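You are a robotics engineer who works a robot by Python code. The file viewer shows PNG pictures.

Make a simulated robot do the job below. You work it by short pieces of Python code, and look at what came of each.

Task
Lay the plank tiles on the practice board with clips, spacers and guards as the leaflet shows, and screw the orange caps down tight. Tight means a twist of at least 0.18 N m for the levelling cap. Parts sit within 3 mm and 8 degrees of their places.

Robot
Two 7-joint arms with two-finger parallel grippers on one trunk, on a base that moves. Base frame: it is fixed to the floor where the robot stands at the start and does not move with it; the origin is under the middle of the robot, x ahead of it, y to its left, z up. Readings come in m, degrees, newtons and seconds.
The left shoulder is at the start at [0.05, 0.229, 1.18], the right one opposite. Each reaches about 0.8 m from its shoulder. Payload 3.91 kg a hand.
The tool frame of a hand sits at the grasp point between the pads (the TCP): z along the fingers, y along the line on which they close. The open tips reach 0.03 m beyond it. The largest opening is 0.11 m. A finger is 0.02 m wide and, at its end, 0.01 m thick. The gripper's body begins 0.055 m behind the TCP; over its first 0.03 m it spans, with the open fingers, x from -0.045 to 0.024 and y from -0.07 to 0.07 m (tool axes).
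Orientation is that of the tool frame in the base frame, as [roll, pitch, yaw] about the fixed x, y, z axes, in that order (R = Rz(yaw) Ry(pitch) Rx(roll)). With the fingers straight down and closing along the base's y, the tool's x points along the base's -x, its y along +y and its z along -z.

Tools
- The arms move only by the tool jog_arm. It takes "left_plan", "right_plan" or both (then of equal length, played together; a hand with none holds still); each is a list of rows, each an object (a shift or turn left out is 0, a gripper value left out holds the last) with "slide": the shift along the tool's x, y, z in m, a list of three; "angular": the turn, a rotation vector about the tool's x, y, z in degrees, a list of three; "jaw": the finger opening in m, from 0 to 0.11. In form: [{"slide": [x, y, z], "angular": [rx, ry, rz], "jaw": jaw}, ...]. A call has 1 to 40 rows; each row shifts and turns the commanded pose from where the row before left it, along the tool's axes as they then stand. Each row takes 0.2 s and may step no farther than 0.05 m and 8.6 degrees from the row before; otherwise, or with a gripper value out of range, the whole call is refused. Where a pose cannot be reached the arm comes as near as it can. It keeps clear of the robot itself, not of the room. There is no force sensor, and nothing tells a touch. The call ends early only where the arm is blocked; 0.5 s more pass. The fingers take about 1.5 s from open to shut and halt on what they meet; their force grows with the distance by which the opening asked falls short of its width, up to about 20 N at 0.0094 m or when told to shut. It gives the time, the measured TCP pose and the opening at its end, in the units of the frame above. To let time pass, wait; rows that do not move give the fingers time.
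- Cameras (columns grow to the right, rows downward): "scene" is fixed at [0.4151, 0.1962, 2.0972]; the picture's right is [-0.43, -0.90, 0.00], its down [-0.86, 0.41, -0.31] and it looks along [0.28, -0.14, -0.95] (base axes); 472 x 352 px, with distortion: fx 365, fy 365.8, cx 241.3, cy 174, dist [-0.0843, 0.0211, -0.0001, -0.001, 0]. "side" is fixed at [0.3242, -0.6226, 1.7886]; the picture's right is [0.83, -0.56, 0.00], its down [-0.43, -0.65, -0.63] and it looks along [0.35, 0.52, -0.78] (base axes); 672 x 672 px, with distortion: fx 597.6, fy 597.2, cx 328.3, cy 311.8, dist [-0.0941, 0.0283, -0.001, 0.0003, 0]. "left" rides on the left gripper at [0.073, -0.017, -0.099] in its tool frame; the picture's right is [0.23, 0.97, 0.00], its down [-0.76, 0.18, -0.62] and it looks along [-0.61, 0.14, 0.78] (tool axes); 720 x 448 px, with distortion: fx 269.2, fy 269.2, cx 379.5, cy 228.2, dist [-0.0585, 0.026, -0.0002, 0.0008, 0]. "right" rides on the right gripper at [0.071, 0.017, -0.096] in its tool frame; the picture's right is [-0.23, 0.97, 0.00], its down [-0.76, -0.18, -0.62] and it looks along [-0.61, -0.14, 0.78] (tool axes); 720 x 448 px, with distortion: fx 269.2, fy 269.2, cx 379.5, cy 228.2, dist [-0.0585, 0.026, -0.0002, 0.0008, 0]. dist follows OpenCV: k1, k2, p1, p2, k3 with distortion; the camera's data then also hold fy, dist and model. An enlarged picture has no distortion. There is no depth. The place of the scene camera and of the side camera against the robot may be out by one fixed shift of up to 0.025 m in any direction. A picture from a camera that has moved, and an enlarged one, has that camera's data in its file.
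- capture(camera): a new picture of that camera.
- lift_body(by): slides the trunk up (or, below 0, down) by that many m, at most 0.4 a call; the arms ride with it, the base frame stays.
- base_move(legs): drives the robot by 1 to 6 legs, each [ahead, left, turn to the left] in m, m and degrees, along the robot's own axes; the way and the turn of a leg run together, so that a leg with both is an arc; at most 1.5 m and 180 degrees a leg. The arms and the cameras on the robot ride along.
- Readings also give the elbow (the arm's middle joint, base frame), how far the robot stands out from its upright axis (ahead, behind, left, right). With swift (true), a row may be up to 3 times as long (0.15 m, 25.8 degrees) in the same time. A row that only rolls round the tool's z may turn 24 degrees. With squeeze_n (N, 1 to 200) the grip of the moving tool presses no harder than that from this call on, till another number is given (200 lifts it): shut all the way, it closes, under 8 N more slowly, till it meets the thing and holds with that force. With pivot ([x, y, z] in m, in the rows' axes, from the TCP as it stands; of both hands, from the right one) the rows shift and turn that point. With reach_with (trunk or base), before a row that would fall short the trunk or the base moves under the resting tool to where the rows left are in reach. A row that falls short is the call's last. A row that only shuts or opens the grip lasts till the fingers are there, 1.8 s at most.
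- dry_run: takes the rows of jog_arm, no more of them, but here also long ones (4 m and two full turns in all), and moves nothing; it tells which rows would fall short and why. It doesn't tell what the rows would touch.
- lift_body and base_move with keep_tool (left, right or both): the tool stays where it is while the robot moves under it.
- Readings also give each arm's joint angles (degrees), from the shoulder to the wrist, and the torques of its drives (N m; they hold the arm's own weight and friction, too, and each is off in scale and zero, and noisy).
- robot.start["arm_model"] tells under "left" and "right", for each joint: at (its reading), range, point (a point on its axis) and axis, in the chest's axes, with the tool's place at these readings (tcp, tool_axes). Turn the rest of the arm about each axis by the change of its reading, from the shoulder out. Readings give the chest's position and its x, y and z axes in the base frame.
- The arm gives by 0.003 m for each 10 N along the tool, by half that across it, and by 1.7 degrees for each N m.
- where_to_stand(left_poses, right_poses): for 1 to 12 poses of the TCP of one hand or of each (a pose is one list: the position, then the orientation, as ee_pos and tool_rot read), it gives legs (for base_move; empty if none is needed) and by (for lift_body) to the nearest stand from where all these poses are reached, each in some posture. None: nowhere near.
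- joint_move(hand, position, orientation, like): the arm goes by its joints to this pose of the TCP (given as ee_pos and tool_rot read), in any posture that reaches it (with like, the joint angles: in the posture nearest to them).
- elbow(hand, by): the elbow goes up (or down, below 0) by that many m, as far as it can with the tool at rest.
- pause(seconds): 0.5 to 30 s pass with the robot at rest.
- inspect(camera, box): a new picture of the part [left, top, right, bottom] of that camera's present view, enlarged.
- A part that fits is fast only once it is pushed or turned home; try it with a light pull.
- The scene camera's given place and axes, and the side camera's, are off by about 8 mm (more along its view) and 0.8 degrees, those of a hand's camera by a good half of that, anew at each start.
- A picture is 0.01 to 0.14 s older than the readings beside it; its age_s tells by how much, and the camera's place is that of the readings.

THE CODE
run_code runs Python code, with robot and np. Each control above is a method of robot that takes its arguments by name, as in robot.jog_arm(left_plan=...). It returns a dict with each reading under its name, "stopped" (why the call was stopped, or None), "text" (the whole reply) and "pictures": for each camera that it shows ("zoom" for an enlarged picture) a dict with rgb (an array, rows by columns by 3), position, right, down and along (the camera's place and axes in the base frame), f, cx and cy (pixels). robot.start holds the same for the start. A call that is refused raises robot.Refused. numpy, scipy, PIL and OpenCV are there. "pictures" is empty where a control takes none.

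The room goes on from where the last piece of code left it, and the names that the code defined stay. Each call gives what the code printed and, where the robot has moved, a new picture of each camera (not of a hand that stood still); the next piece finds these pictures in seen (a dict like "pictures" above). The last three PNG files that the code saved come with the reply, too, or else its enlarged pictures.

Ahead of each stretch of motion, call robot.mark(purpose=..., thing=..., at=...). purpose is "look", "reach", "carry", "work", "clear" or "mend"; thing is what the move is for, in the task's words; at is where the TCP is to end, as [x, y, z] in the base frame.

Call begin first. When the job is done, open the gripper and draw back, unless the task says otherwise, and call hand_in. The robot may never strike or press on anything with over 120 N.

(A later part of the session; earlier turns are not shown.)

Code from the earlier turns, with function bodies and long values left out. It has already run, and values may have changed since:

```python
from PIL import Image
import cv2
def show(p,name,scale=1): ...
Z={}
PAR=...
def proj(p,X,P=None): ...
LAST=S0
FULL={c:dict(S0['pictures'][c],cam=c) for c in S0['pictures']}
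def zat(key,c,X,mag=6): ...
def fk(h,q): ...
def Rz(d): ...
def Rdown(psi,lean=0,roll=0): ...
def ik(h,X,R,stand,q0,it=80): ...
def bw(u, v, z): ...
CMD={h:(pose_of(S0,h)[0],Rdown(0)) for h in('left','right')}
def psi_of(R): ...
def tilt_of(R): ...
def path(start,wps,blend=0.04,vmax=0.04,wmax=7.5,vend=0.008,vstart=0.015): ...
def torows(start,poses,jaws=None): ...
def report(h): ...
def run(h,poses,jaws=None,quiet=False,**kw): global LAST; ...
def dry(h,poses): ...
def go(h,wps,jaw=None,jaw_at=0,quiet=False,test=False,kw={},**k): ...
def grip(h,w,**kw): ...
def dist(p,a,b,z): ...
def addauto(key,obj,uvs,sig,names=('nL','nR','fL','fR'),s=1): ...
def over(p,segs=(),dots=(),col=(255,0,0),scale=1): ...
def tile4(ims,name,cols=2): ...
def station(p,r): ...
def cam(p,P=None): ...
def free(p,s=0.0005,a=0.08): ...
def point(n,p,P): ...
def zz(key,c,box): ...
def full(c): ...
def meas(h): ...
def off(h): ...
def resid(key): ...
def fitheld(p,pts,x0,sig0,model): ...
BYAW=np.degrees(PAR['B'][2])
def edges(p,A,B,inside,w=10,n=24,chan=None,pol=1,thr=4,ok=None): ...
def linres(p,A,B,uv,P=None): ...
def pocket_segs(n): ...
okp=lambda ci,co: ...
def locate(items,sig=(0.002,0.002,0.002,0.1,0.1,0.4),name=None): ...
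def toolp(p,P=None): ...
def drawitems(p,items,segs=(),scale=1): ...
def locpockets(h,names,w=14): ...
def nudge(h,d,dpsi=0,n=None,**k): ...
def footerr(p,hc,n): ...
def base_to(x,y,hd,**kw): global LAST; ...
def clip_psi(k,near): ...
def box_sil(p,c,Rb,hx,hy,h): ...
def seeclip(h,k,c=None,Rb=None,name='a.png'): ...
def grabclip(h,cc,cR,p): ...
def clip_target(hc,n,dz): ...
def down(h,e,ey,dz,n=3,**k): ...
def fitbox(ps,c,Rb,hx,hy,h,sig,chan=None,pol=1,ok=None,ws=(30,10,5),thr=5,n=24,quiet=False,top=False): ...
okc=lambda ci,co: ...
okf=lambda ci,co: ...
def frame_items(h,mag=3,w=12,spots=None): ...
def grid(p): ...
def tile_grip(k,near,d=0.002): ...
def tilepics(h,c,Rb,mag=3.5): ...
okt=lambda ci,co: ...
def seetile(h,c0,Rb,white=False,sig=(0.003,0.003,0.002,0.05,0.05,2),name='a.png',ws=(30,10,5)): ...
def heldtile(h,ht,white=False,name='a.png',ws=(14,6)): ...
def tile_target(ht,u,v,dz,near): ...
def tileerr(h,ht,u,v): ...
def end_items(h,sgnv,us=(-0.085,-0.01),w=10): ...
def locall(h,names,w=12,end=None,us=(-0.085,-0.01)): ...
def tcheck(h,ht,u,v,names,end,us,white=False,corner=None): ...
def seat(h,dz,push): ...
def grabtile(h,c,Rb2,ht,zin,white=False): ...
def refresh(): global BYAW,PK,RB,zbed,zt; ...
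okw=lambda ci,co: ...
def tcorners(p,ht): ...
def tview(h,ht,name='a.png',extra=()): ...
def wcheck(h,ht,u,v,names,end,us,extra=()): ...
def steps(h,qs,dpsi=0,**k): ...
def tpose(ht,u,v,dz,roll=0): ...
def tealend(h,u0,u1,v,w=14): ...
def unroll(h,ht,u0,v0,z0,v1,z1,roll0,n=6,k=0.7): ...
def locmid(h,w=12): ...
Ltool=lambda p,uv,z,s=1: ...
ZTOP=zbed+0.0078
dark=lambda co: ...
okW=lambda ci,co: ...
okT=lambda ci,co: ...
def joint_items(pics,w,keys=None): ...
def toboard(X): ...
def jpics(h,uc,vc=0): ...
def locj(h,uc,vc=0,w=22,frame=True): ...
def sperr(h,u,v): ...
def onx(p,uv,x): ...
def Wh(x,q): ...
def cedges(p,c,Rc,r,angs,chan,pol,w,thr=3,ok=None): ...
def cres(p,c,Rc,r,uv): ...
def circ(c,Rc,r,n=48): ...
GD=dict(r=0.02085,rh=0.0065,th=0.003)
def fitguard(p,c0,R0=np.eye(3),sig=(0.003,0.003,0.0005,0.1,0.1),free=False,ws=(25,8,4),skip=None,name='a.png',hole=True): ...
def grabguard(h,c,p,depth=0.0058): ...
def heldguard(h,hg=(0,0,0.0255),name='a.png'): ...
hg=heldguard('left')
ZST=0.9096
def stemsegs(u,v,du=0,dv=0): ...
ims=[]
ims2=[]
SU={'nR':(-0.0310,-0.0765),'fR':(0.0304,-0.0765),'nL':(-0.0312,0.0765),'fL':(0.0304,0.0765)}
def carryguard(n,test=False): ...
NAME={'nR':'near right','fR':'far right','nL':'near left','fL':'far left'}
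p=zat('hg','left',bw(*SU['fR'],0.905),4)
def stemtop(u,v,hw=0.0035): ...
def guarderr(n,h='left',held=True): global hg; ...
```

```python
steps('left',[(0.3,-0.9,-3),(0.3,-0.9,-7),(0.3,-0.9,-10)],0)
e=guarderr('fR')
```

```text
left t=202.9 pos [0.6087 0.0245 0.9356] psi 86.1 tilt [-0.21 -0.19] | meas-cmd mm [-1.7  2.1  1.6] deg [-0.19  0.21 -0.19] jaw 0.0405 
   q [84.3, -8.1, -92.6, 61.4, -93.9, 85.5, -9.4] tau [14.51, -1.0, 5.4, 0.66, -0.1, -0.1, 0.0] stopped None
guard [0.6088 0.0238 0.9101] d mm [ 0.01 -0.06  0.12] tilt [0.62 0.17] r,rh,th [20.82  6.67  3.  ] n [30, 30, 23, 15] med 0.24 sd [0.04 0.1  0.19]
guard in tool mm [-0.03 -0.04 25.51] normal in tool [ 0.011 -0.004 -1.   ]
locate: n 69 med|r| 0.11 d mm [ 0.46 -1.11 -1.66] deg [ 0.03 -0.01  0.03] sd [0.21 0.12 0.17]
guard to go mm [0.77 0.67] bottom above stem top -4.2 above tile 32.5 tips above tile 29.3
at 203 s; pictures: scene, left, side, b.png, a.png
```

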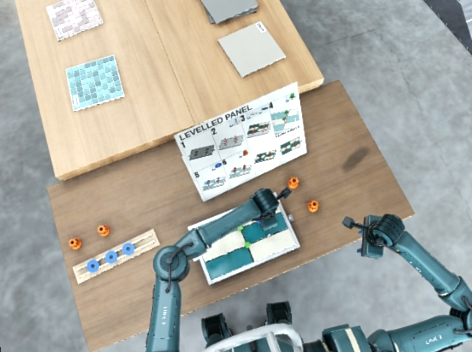

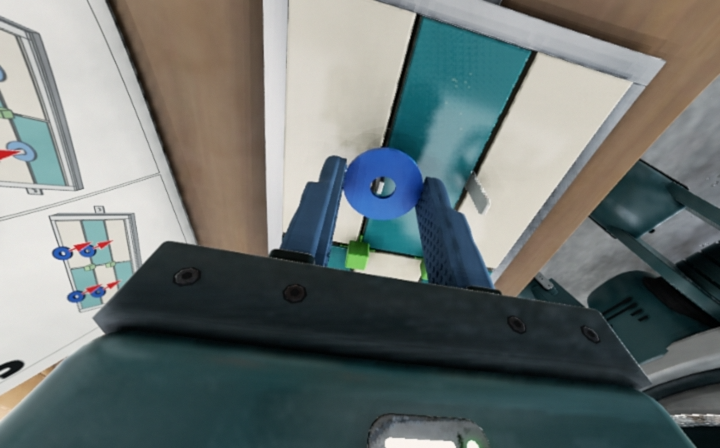

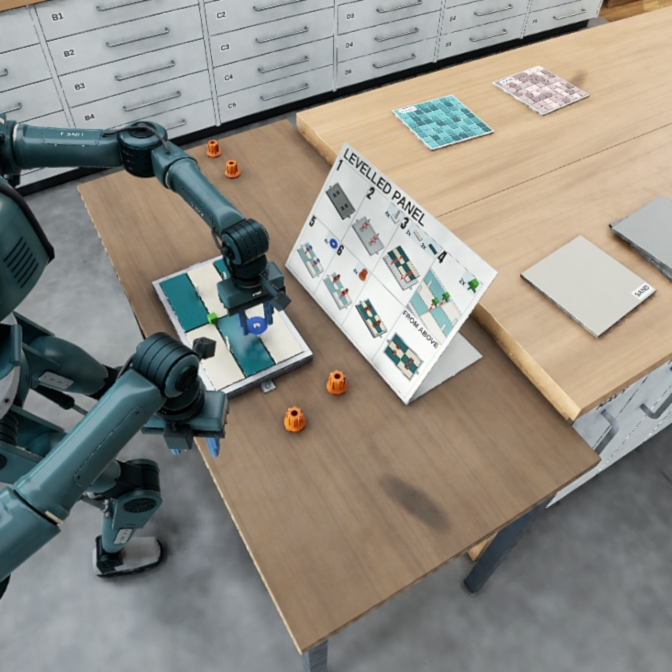

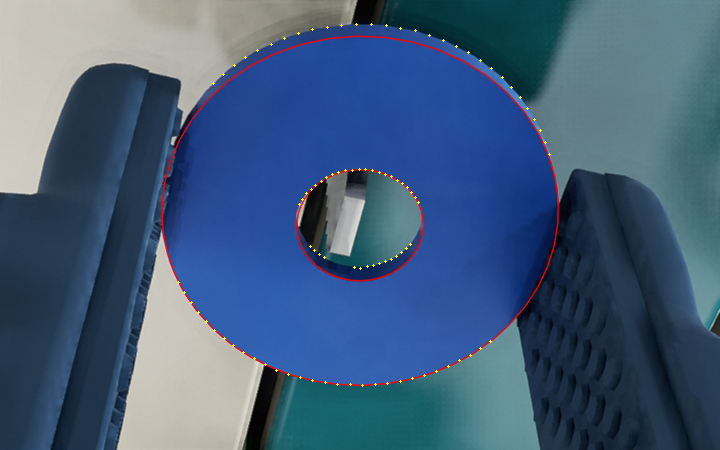

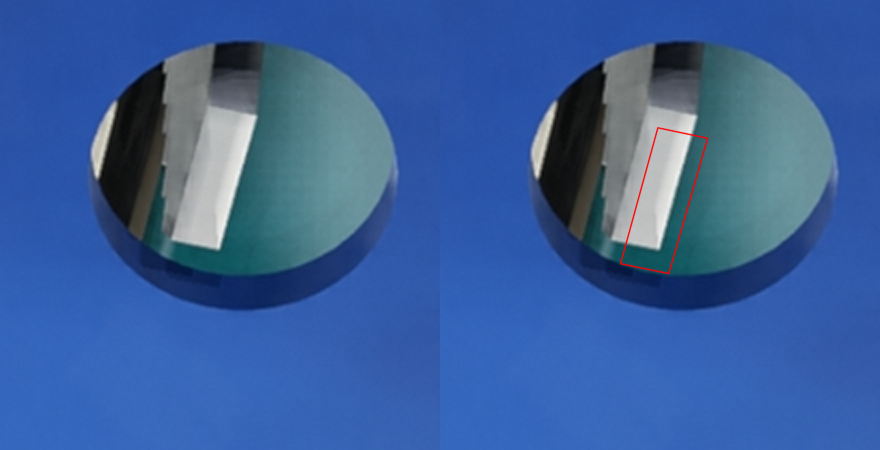

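```python
ZST=0.9077; SU['fR']=(0.0308,-0.0765)
steps('left',[(0.9,0.55,-2),(0.9,0.55,-7),(0.9,0.55,-13),(0.9,0.55,-19),(0.9,0.55,-24),(0.9,0.55,-27.5)],0)
e=guarderr('fR')
```

```text
left t=204.6 pos [0.6096 0.0232 0.906 ] psi 86.1 tilt [-0.11 -0.19] | meas-cmd mm [-1.7  0.3 -0.5] deg [-0.19  0.11 -0.19] jaw 0.0405 
   q [81.6, -8.6, -94.4, 59.9, -95.5, 82.9, -9.9] tau [14.17, -1.51, 5.13, 0.39, -0.08, -0.06, -0.07] stopped None
guard [0.6099 0.0231 0.8811] d mm [ 0.06 -0.18  0.34] tilt [0.24 0.27] r,rh,th [20.82  6.67  3.  ] n [30, 27, 23, 12] med 0.21 sd [0.03 0.1  0.19]
guard in tool mm [ 0.15 -0.11 25.17] normal in tool [ 0.004 -0.005 -1.   ]
locate: n 81 med|r| 0.07 d mm [-0.59 -0.57 -0.48] deg [ 0.02 -0.    0.04] sd [0.17 0.07 0.14]
guard to go mm [1.2  0.82] bottom above stem top -30.1 above tile 4.6 tips above tile 1.1
at 205 s; pictures: scene, left, side, b.png, a.png
```

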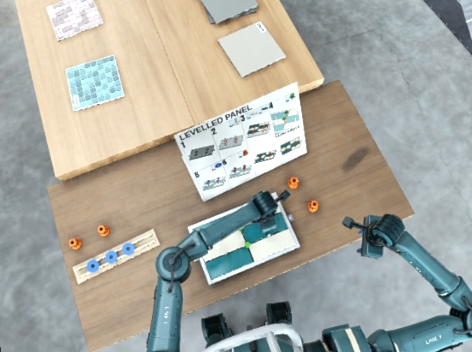

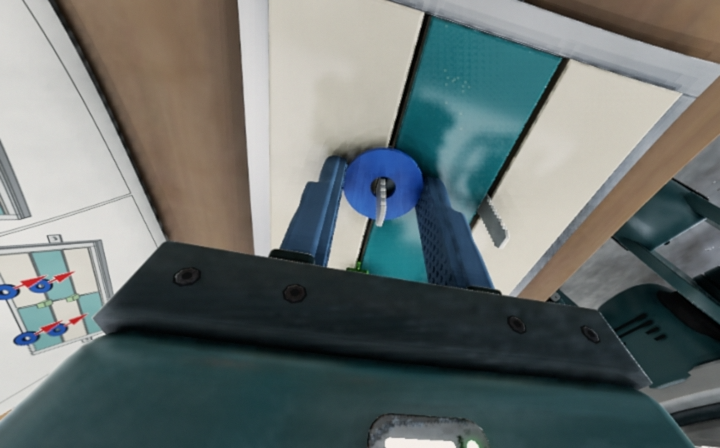

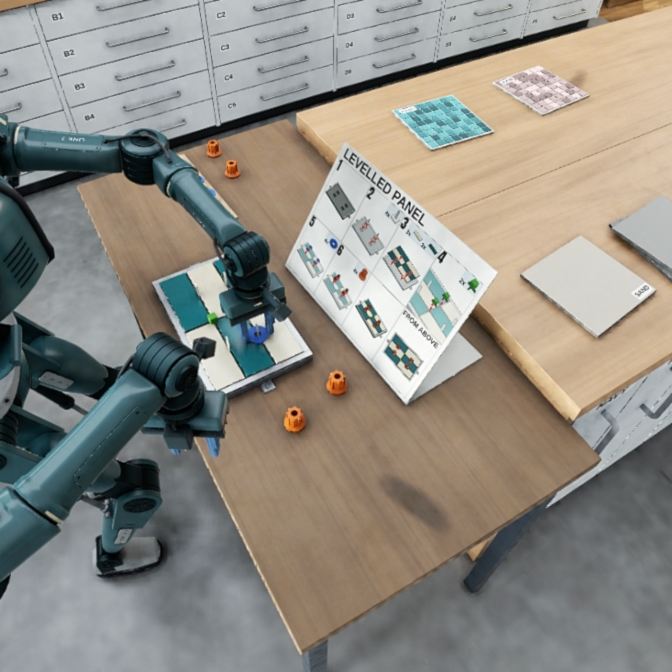

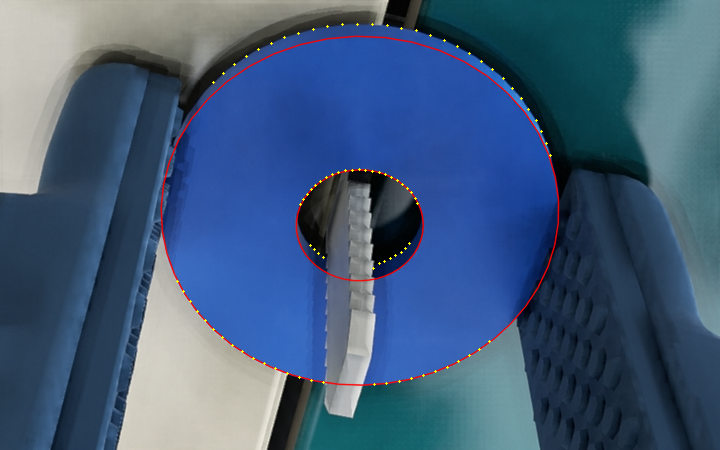

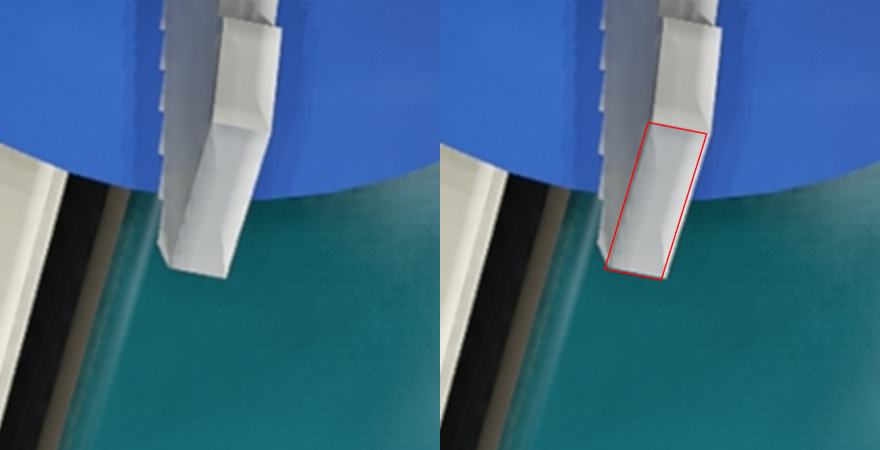

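```python
def setguard(n,e,dz=-0.5):
    h='left'
    steps(h,[(e[0],e[1],dz)],0,quiet=True)
    robot.mark(purpose='clear',thing='blue guard on the %s stem'%NAME[n],at=list(bw(*SU[n],0.975)))
    grip(h,0.052)
    return checkguard(n)
def checkguard(n,h='left'):
    pics,it=frame_items(h,w=14); locate(it,sig=(0.002,0.002,0.002,0.1,0.1,0.4))
    c0=bw(*SU[n],ZTOP+0.003); p=zat('hg',h,c0,5)
    c,Rc,_=fitguard(p,c0,sig=(0.002,0.002,0.002,3,3),ws=(22,8,3),hole=False)
    print('guard on board mm',((toboard(c)-np.r_[np.sign(SU[n][0])*0.0304,SU[n][1],ZTOP+0.003])*1e3).round(2)); return c
c=setguard('fR',(0.8,0.7))
```

```text
left t=205.6 pos [0.6107 0.0253 0.9045] psi 86.1 tilt [ 0. -0.] | meas-cmd mm [-1.4  1.7 -1.5] deg [-0.   -0.   -0.19] jaw 0.0516 
   q [81.7, -8.5, -94.5, 60.0, -95.5, 83.1, -9.9] tau [14.15, -1.02, 5.56, 0.89, 0.03, -0.12, -0.09] stopped None
locate: n 49 med|r| 0.07 d mm [-0.35  0.02 -0.01] deg [ 0.04 -0.    0.08] sd [0.21 2.   0.15]
guard [0.6098 0.0255 0.8777] d mm [-0.7   2.21  1.71] tilt [ 0.02 -0.28] r,rh,th [20.82  6.67  3.  ] n [37, 42] med 0.19 sd [0.04 0.08 0.16]
guard on board mm [-0.44  2.16  1.71]
at 206 s; pictures: scene, left, side, a.png
```

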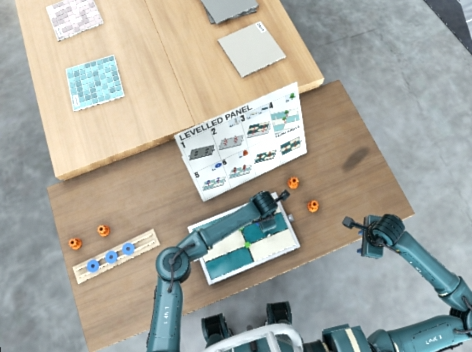

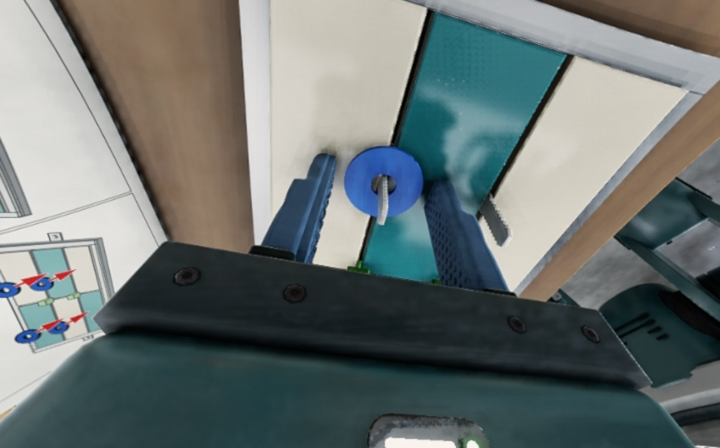

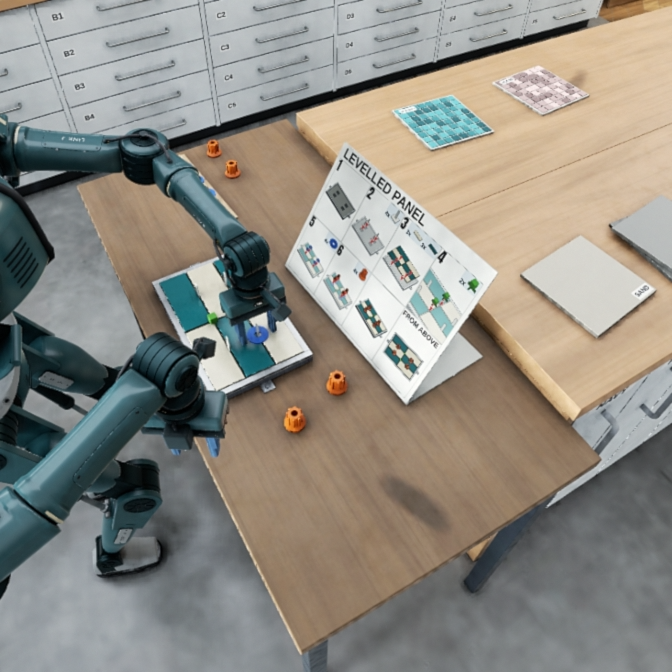

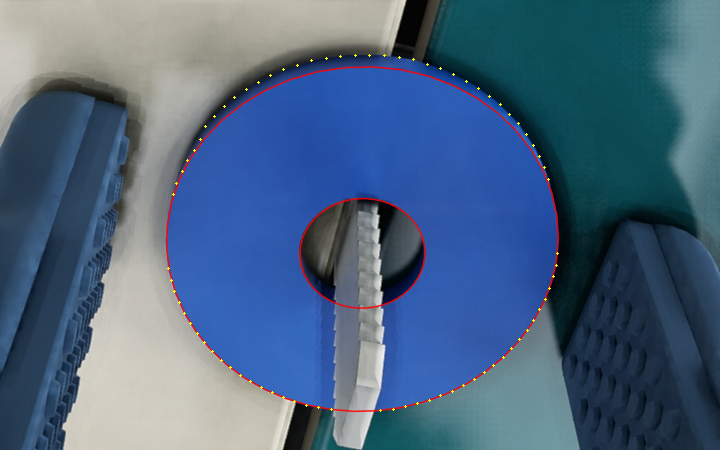

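```python
p=Z['hg']; c0=bw(*SU['fR'],ZTOP+0.003)
fitguard(p,c0,sig=(0.002,0.002,0.00001,0.1,0.1),free=True,ws=(22,8,3),hole=False)
GD.update(r=0.0210,rh=0.00673)
FULL['side']=full('side'); q=zat('gs','side',c0,6)
a=cv2.resize(q['rgb'],None,fx=2,fy=2,interpolation=cv2.INTER_CUBIC); b=over(q,circ(c0,np.eye(3),0.021)+circ(c0,np.eye(3),0.00673),scale=2)
Image.fromarray(np.hstack([a[450:900,450:900],b[450:900,450:900]])).save('b.png')
def toguard(k,nm):
    h='left'; g=np.array(PAR[k]); t,R=CMD[h]
    robot.mark(purpose='reach',thing=nm+' blue guard',at=[g[0],g[1],0.894])
    ps=path(CMD[h],[(np.r_[t[:2],0.99],R),(np.r_[g[:2],0.975],Rdown(90)),(np.r_[g[:2],0.912],Rdown(90))],blend=0.035)
    js=[None]*len(ps); js[6]=0.054
    run(h,ps,js)
    p=zat('g',h,g,5); c,Rc,d=fitguard(p,g,sig=(0.003,0.003,0.003,0.1,0.1)); t,R=toolp(p); print('in tool',((R.T@(c-t))*1e3).round(2))
    return c,p
c,p=toguard('g2','second')
```

```text
guard [0.6096 0.0265 0.876 ] d mm [-0.87  3.17  0.  ] tilt [ 0.01 -0.05] r,rh,th [21.12  6.67  2.95] n [37, 42] med 0.20 sd [0.03 0.05 0.01]
left t=209.4 pos [0.7168 0.4714 0.9115] psi 89.8 tilt [-0.3 -0.3] | meas-cmd mm [-0.4  0.9 -0.5] deg [-0.3  0.3 -0.2] jaw 0.0538 
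   q [80.4, 63.2, -91.3, 95.7, -95.0, 80.6, -42.5] tau [11.11, 1.46, 6.62, 0.61, -0.05, 0.0, -0.09] stopped None
guard [0.7167 0.4709 0.8678] d mm [-0.48  0.37 -0.64] tilt [ 0.01 -0.03] r,rh,th [21.    6.73  3.  ] n [37, 45, 23, 19] med 0.10 sd [0.02 0.05 0.11]
in tool [ 0.41 -0.26 44.27]
at 209 s; pictures: scene, left, side, b.png, a.png
```

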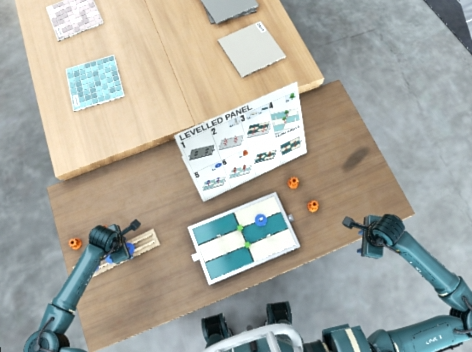

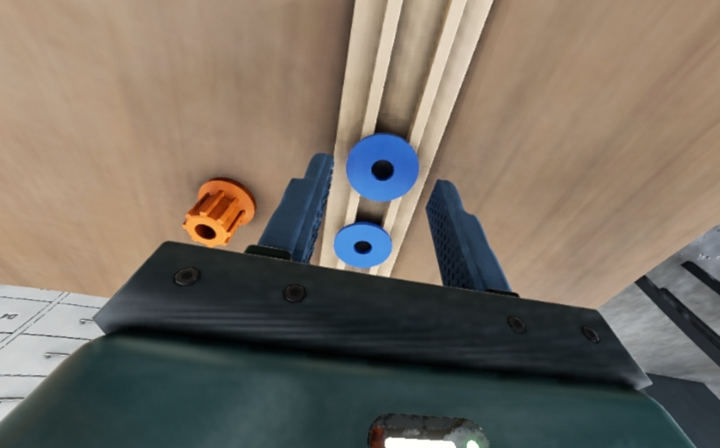

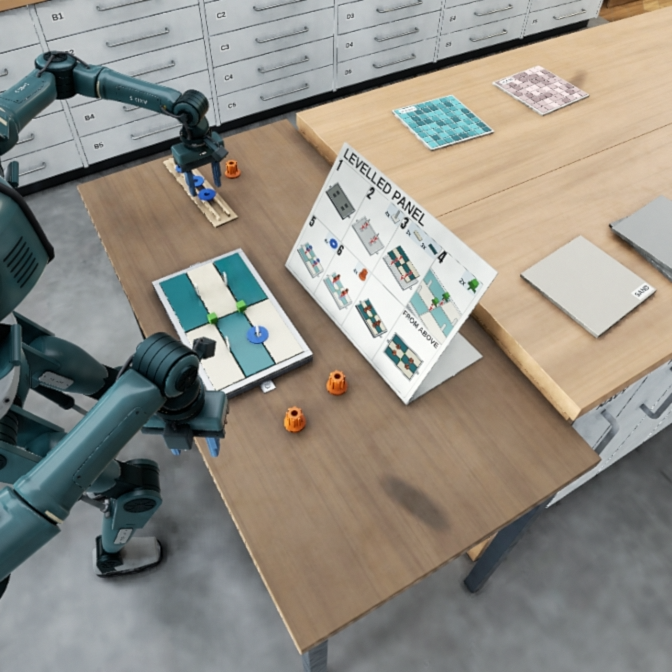

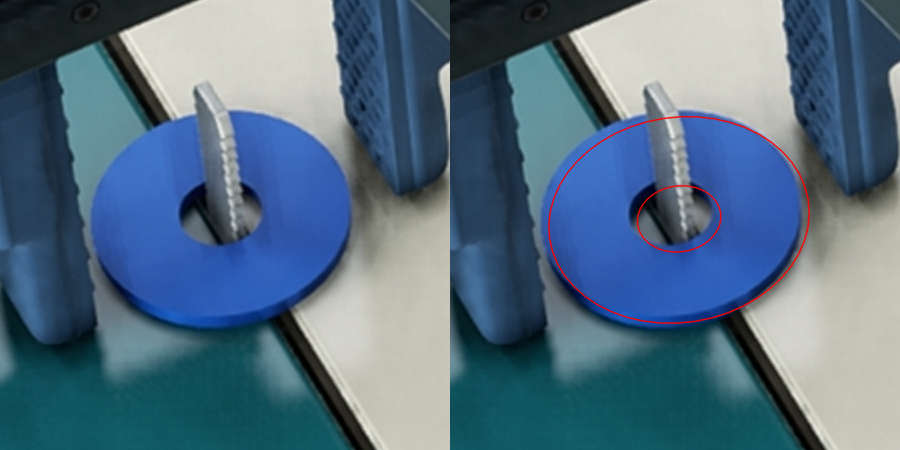

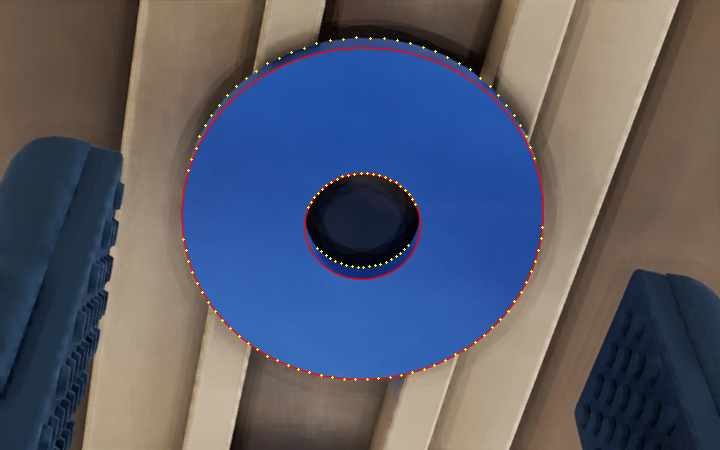

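```python
def takeguard(c,p,depth=0.0054):
    h='left'; t,R=toolp(p); tgt=c+[0,0,0.0317-depth]; e=tgt-t; print('to go',(e*1e3).round(1))
    t0,R0=CMD[h]
    run(h,[(t0+np.r_[e[:2]*a,e[2]*b],R0) for a,b in((1,0.5),(1,0.85),(1,1))],[0.049,None,None],quiet=True)
    q=zat('g2',h,c,5); c2,_,_=fitguard(q,c,sig=(0.003,0.003,0.003,0.1,0.1),ws=(14,5)); t,R=toolp(q); hh=R.T@(c2-t); print('in tool',(hh*1e3).round(2))
    assert abs(hh[0])<0.003 and abs(hh[1])<0.003 and 0.024<hh[2]<0.0272
    grip(h,0.0); assert 0.039<LAST['left_gripper_width']<0.0425
    return np.r_[hh[0],0,hh[2]]
def carryguard(n,test=False):
    h='left'; t,R=CMD[h]; X=bw(*SU[n],0.9425); Rg=Rdown(90+BYAW)
    robot.mark(purpose='carry',thing='blue guard onto the %s stem'%NAME[n],at=list(bw(*SU[n],0.905)))
    return go(h,[(np.r_[t[:2],0.972],R),(np.r_[X[:2],0.975],Rg),(X,Rg)],blend=0.03,test=test,vstart=0.006)
hg=takeguard(c,p)
carryguard('nR')
e=guarderr('nR')
```

```text
to go [  0.1  -0.6 -18. ]
guard [0.717  0.4711 0.8678] d mm [0.22 0.15 0.04] tilt [ 0.02 -0.03] r,rh,th [21.    6.73  3.  ] n [37, 45, 23, 19] med 0.14 sd [0.02 0.05 0.1 ]
in tool [-1.2  -0.09 25.76]
left t=211.3 pos [0.7168 0.4698 0.8927] psi 89.8 tilt [-0.3 -0.4] | meas-cmd mm [-0.5 -0.1 -1.3] deg [-0.4  0.3 -0.2] jaw 0.0406 
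   q [80.7, 62.4, -94.7, 94.8, -95.2, 77.4, -42.3] tau [11.27, 1.18, 6.53, 0.7, -0.01, 0.01, -0.04] stopped None
left t=215.3 pos [0.5469 0.028  0.9411] psi 86.3 tilt [-0.11 -0.19] | meas-cmd mm [-1.9  0.7 -1.4] deg [-0.19  0.11  0.01] jaw 0.0406 
   q [85.0, -6.4, -92.6, 76.1, -94.3, 86.8, 3.7] tau [13.41, -0.47, 6.2, 0.87, -0.11, -0.1, 0.0] stopped None
guard [0.5473 0.029  0.9162] d mm [-0.08  0.09 -0.38] tilt [ 0.53 -0.48] r,rh,th [21.    6.73  3.  ] n [30, 30, 23, 19] med 0.38 sd [0.04 0.11 0.21]
guard in tool mm [-1.29  0.09 26.13] normal in tool [ 0.01   0.008 -1.   ]
locate: n 88 med|r| 0.09 d mm [-0.74  0.17 -0.81] deg [ 0.1  0.  -0. ] sd [0.24 0.11 0.1 ]
guard to go mm [ 2.43 -1.75] bottom above stem top 4.7 above tile 39.4 tips above tile 36.8
at 215 s; pictures: scene, left, side, b.png, a.png
```

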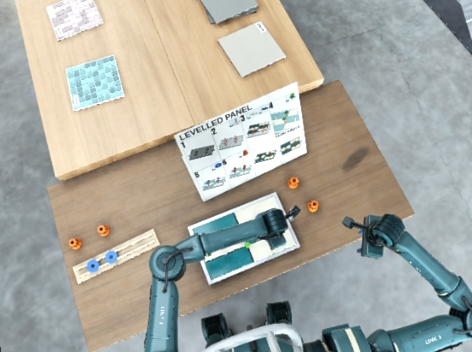

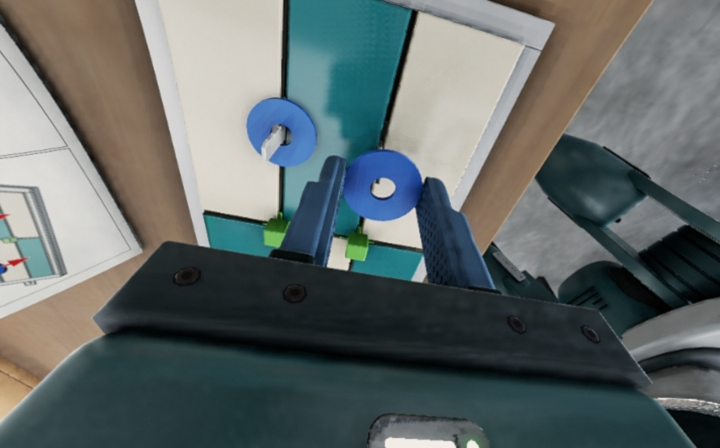

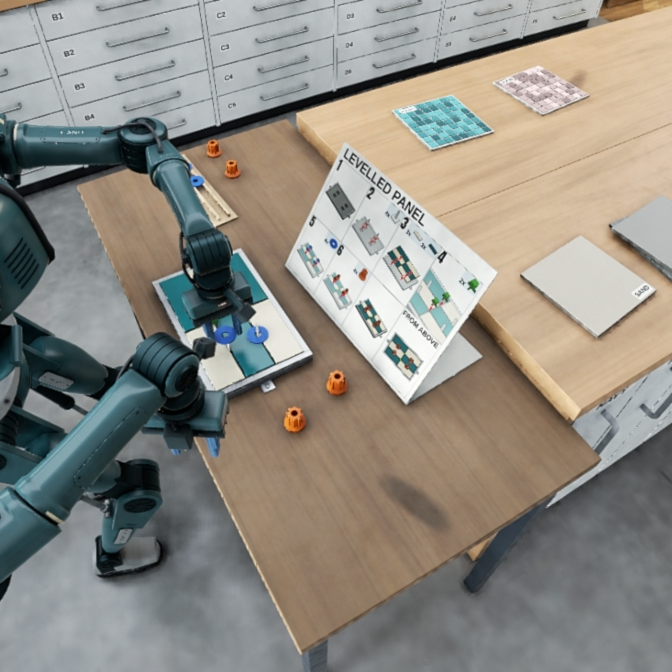

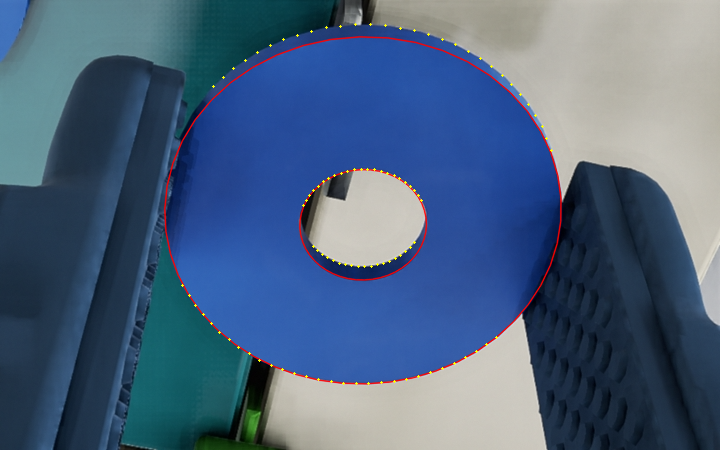

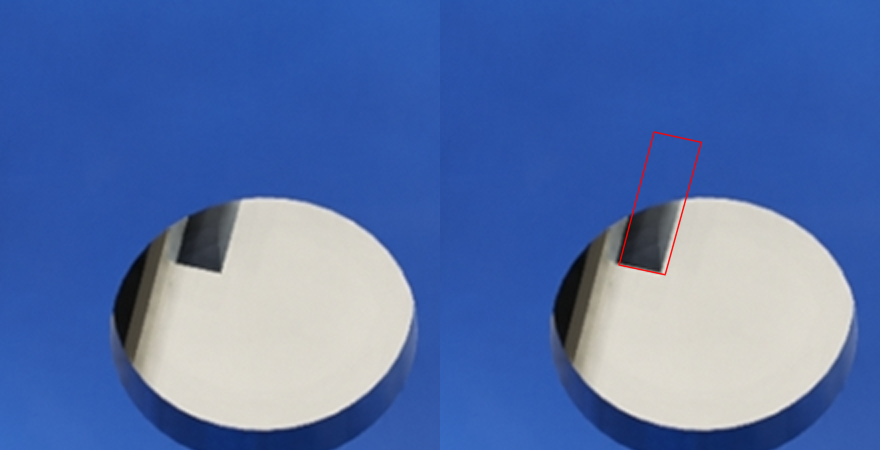

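```python
steps('left',[(2.2,-1.7,-2),(2.2,-1.7,-5.5),(2.2,-1.7,-8.5)],0)
e=guarderr('nR')
```

```text
left t=216.3 pos [0.549  0.0267 0.9324] psi 86.3 tilt [-0.11 -0.19] | meas-cmd mm [-1.9  1.2 -1.6] deg [-0.19  0.11  0.01] jaw 0.0406 
   q [84.2, -7.0, -93.2, 74.5, -94.8, 86.0, 2.9] tau [13.4, -0.71, 6.15, 0.88, -0.09, -0.03, -0.04] stopped None
guard [0.5488 0.0273 0.907 ] d mm [ 0.01 -0.07  0.16] tilt [ 0.38 -0.48] r,rh,th [21.    6.73  3.  ] n [30, 30, 23, 19] med 0.30 sd [0.04 0.1  0.21]
guard in tool mm [-1.21  0.07 25.97] normal in tool [ 0.007  0.008 -1.   ]
locate: n 88 med|r| 0.11 d mm [ 0.21 -1.06  0.18] deg [ 0.09 -0.    0.02] sd [0.23 0.09 0.09]
guard to go mm [-0.24  0.98] bottom above stem top -3.5 above tile 31.2 tips above tile 28.5
at 216 s; pictures: scene, left, side, b.png, a.png
```

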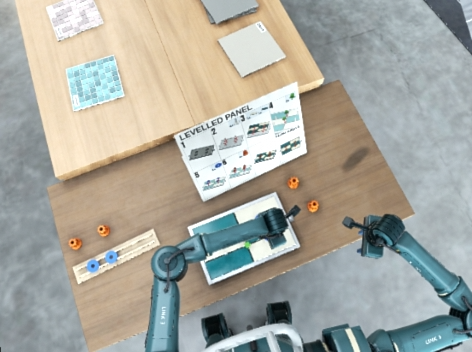

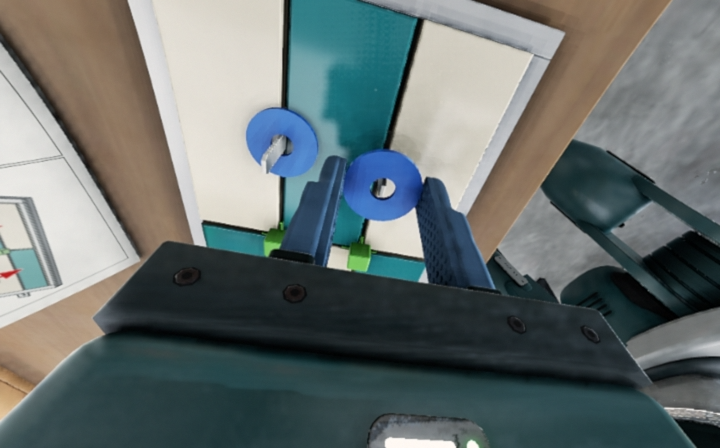

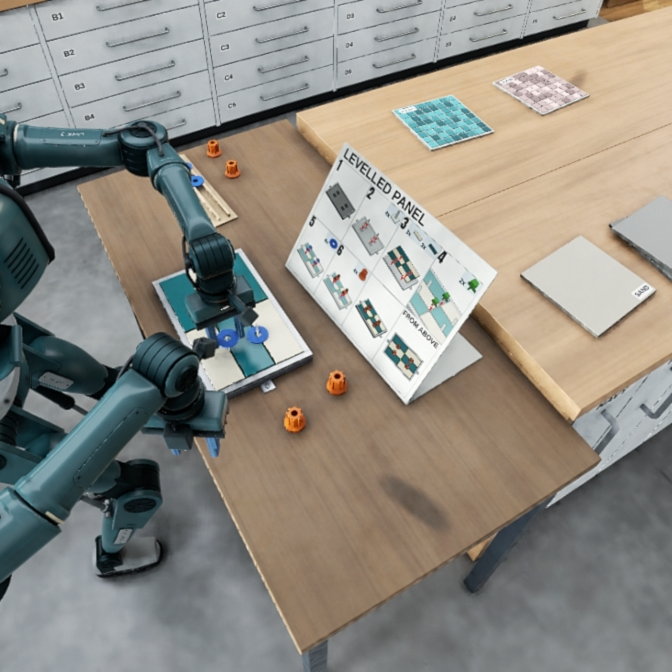

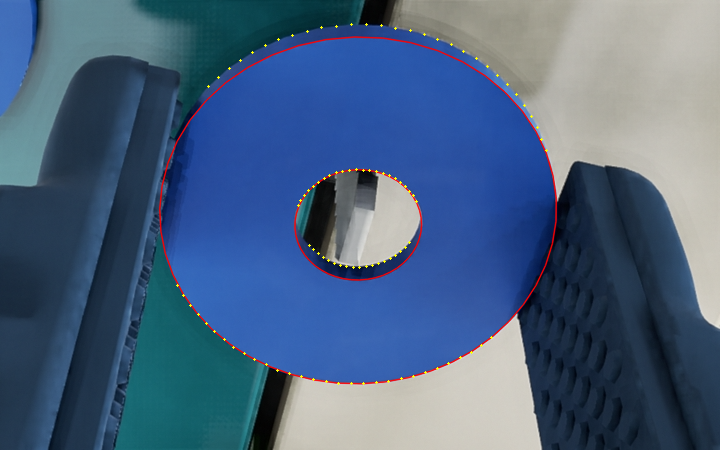

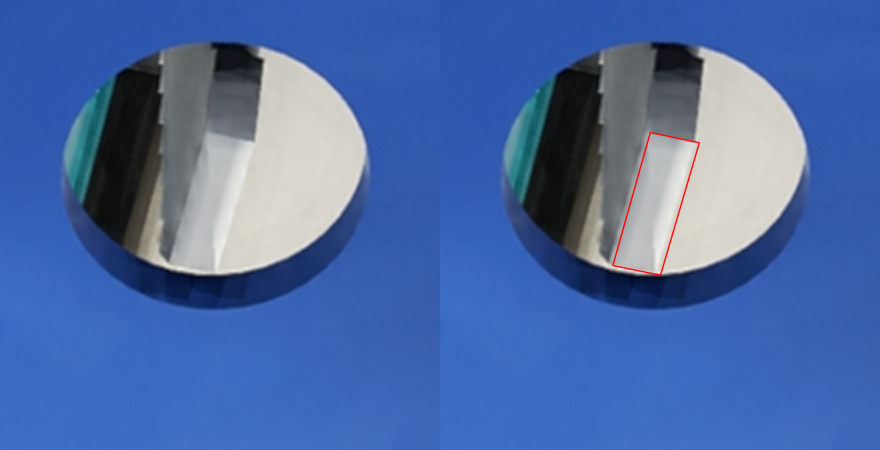

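```python
def slideguard(n,e,tips):
    D=tips-1.0
    steps('left',[(e[0],e[1],-D*f) for f in (0.06,0.24,0.46,0.68,0.87,1.0)],0)
    return guarderr(n)
e=slideguard('nR',(-0.1,0.9),28.5)
```

```text
left t=217.9 pos [0.5495 0.0274 0.9043] psi 86.3 tilt [-0.11 -0.19] | meas-cmd mm [-1.4  1.  -2.2] deg [-0.19  0.11  0.01] jaw 0.0406 
   q [81.7, -7.1, -95.3, 73.6, -96.7, 83.5, 2.4] tau [13.52, -1.61, 5.86, 0.93, -0.1, -0.08, -0.03] stopped None
guard [0.5496 0.0284 0.8797] d mm [ 0.04 -0.16  0.3 ] tilt [ 0.16 -0.41] r,rh,th [21.    6.73  3.  ] n [30, 27, 23, 12] med 0.19 sd [0.03 0.1  0.19]
guard in tool mm [-1.05  0.02 25.67] normal in tool [ 0.003  0.007 -1.   ]
locate: n 88 med|r| 0.08 d mm [ 0.12 -0.95  0.01] deg [ 0.11 -0.   -0.03] sd [0.2  0.06 0.08]
guard to go mm [-0.92 -0.21] bottom above stem top -31.0 above tile 3.7 tips above tile 0.7
at 218 s; pictures: scene, left, side, b.png, a.png
```

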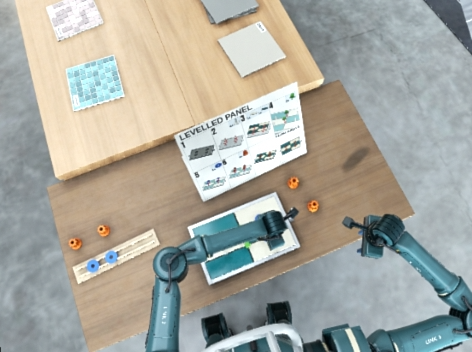

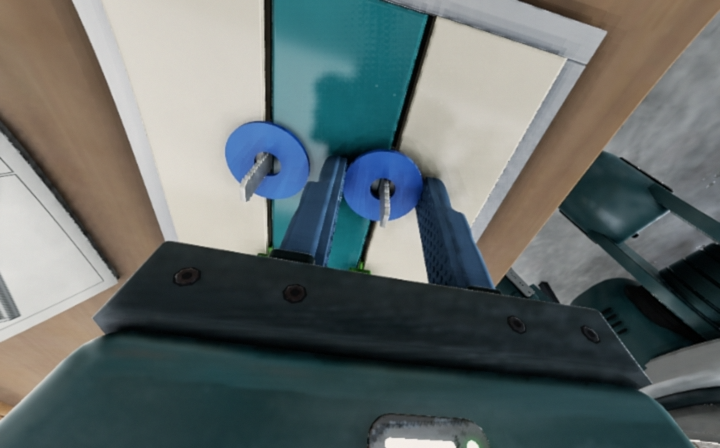

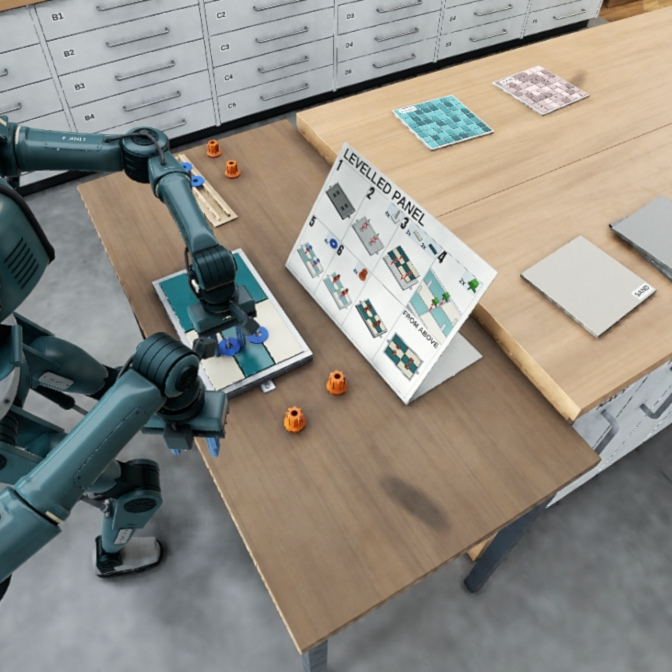

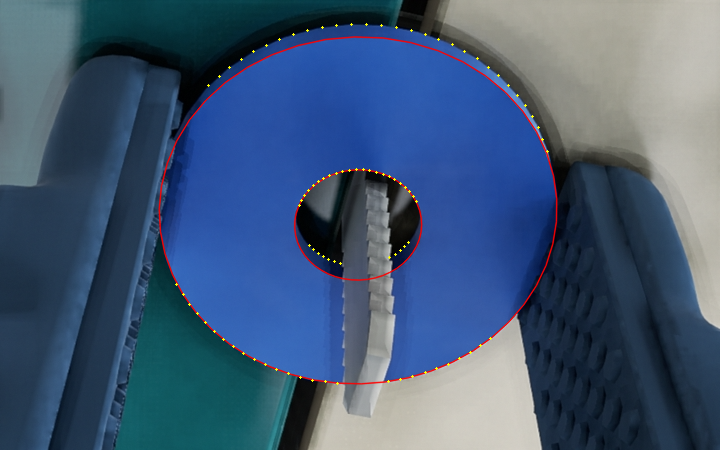

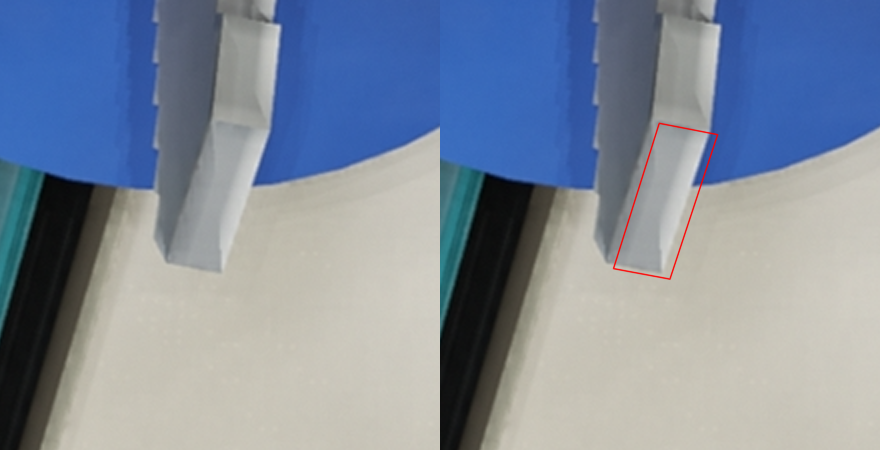

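```python
def relguard(n):
    robot.mark(purpose='clear',thing='blue guard on the %s stem'%NAME[n],at=list(bw(*SU[n],0.975)))
    grip('left',0.049); return checkguard(n)
c=relguard('nR'); import shutil; shutil.copy('a.png','b.png')
assert abs(c[2]-ZTOP-0.003)<0.002
c,p=toguard('g3','third')
```

```text
left t=218.7 pos [0.5493 0.0274 0.9043] psi 86.3 tilt [-0.11 -0.19] | meas-cmd mm [-1.6  1.  -2.2] deg [-0.19  0.11  0.01] jaw 0.0486 
   q [81.7, -7.1, -95.3, 73.6, -96.7, 83.5, 2.4] tau [13.57, -1.31, 6.08, 0.73, -0.03, 0.0, -0.08] stopped None
locate: n 85 med|r| 0.08 d mm [ 0.1  -0.96 -0.01] deg [ 0.09 -0.   -0.03] sd [0.2  0.06 0.09]
guard [0.5495 0.0275 0.8767] d mm [0.67 0.21 0.7 ] tilt [-0.06 -0.45] r,rh,th [21.    6.73  3.  ] n [37, 42] med 0.16 sd [0.03 0.07 0.15]
guard on board mm [0.06 0.25 0.7 ]
left t=222.9 pos [0.7185 0.5328 0.9083] psi 89.7 tilt [0.1 0.1] | meas-cmd mm [ 2.1  0.1 -3.7] deg [ 0.1 -0.1 -0.3] jaw 0.0539 
   q [77.4, 70.0, -89.1, 93.7, -95.2, 79.3, -51.2] tau [9.94, 1.66, 6.41, 1.09, -0.06, -0.07, -0.04] stopped None
guard [0.7168 0.5329 0.868 ] d mm [ 0.39  0.29 -0.35] tilt [ 0.03 -0.04] r,rh,th [21.    6.73  3.  ] n [37, 45, 23, 19] med 0.11 sd [0.03 0.06 0.11]
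in tool [-0.54  1.77 41.23]
at 223 s; pictures: scene, left, side, b.png, a.png
```

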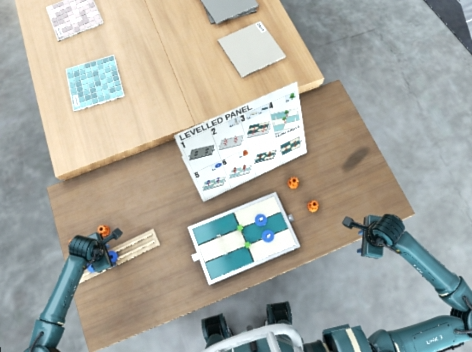

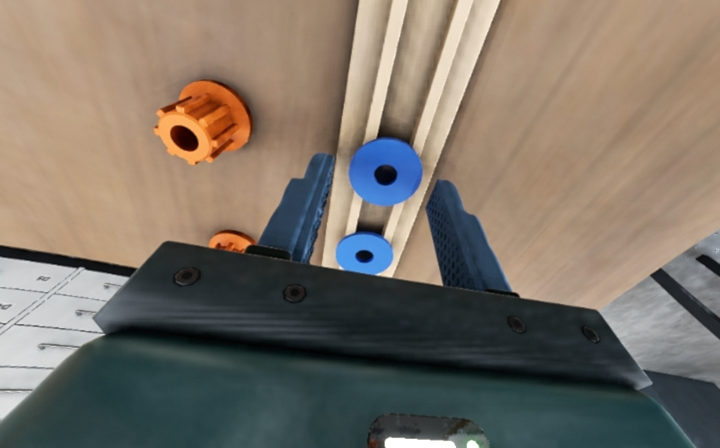

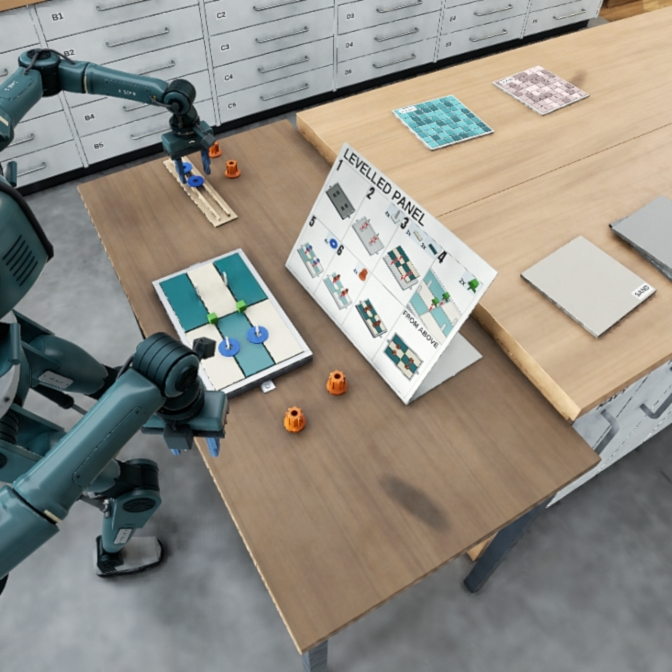

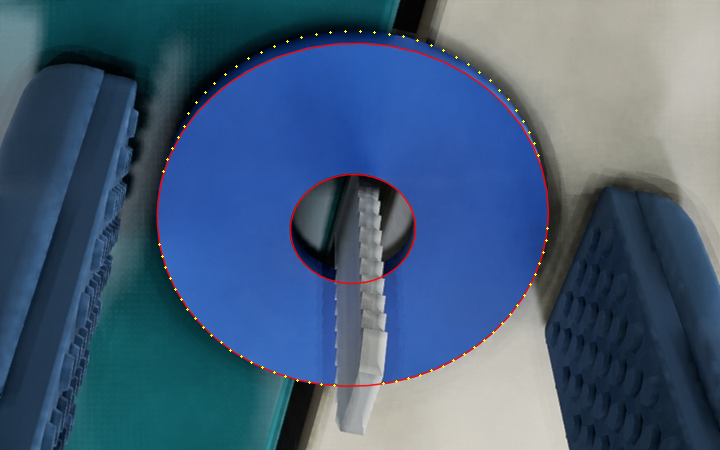

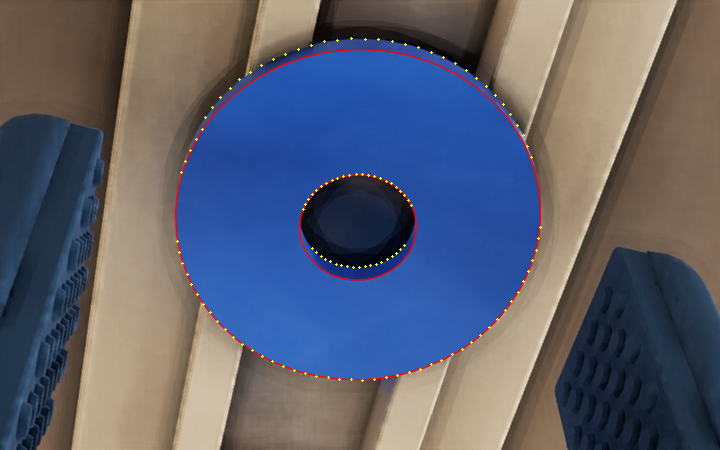

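```python
pk3=zat('k3a','left',np.array(PAR['k3'])-[0,0,0.017],4); show(pk3,'c.png')
def takeguard(c,p,depth=0.0054,extra=(0,0,0)):
    h='left'; t,R=toolp(p); tgt=c+[0,0,0.0317-depth]; e=tgt-t+np.array(extra); print('to go',(e*1e3).round(1))
    t0,R0=CMD[h]
    run(h,[(t0+np.r_[e[:2]*a,e[2]*b],R0) for a,b in((1,0.5),(1,0.85),(1,1))],[0.049,None,None],quiet=True)
    for i in range(2):
        q=zat('g2',h,c,5); c2,_,_=fitguard(q,c,sig=(0.003,0.003,0.003,0.1,0.1),ws=(14,5)); t,R=toolp(q); hh=R.T@(c2-t); print('in tool',(hh*1e3).round(2))
        if hh[2]>0.0270 and i==0: steps(h,[(0,0,-(hh[2]-0.026)*1e3)],quiet=True)
        else: break
    assert abs(hh[0])<0.003 and abs(hh[1])<0.003 and 0.024<hh[2]<0.0272
    grip(h,0.0); assert 0.039<LAST['left_gripper_width']<0.0425
    return np.r_[hh[0],0,hh[2]]
hg=takeguard(c,p,extra=(0.0005,0,-0.001))
carryguard('fL')
e=guarderr('fL')
```

```text
to go [ -1.2   0.6 -15.9]
guard [0.7166 0.5329 0.8677] d mm [-0.15 -0.01 -0.33] tilt [ 0.06 -0.07] r,rh,th [21.    6.73  3.  ] n [37, 45, 23, 19] med 0.15 sd [0.02 0.06 0.11]
in tool [-0.75 -0.78 27.04]
guard [0.7161 0.5337 0.868 ] d mm [-0.68  0.76 -0.05] tilt [ 0.05 -0.05] r,rh,th [21.    6.73  3.  ] n [37, 45, 23, 19] med 0.15 sd [0.02 0.05 0.1 ]
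in tool [-0.44 -0.91 26.  ]
left t=225.4 pos [0.7154 0.5334 0.8932] psi 89.7 tilt [0.1 0.1] | meas-cmd mm [ 0.2  0.2 -1.8] deg [ 0.1 -0.1 -0.3] jaw 0.0406 
   q [78.7, 69.7, -93.3, 93.6, -94.9, 76.3, -50.9] tau [10.24, 1.75, 6.27, 0.51, 0.01, -0.02, -0.05] stopped None
left t=228.9 pos [0.6181 0.1751 0.9422] psi 86.0 tilt [-0.  0.] | meas-cmd mm [-1.9 -0.9 -0.3] deg [ 0.    0.   -0.29] jaw 0.0406 
   q [83.6, 21.3, -91.1, 95.5, -96.2, 87.1, -4.8] tau [13.75, -0.06, 6.32, 1.14, -0.1, -0.09, -0.01] stopped None
guard [0.6182 0.1764 0.9165] d mm [-0.04  0.59 -0.19] tilt [ 0.32 -0.18] r,rh,th [21.    6.73  3.  ] n [30, 30, 23, 19] med 0.38 sd [0.04 0.11 0.21]
guard in tool mm [-1.03  0.08 26.18] normal in tool [ 0.006  0.003 -1.   ]
locate: n 43 med|r| 0.12 d mm [-0.06  0.   -0.41] deg [ 0.08 -0.01  0.06] sd [0.25 2.   0.16]
guard to go mm [ 1.88 -0.24] bottom above stem top 5.3 above tile 40.1 tips above tile 37.5
at 229 s; pictures: scene, left, side, c.png, b.png, a.png
```

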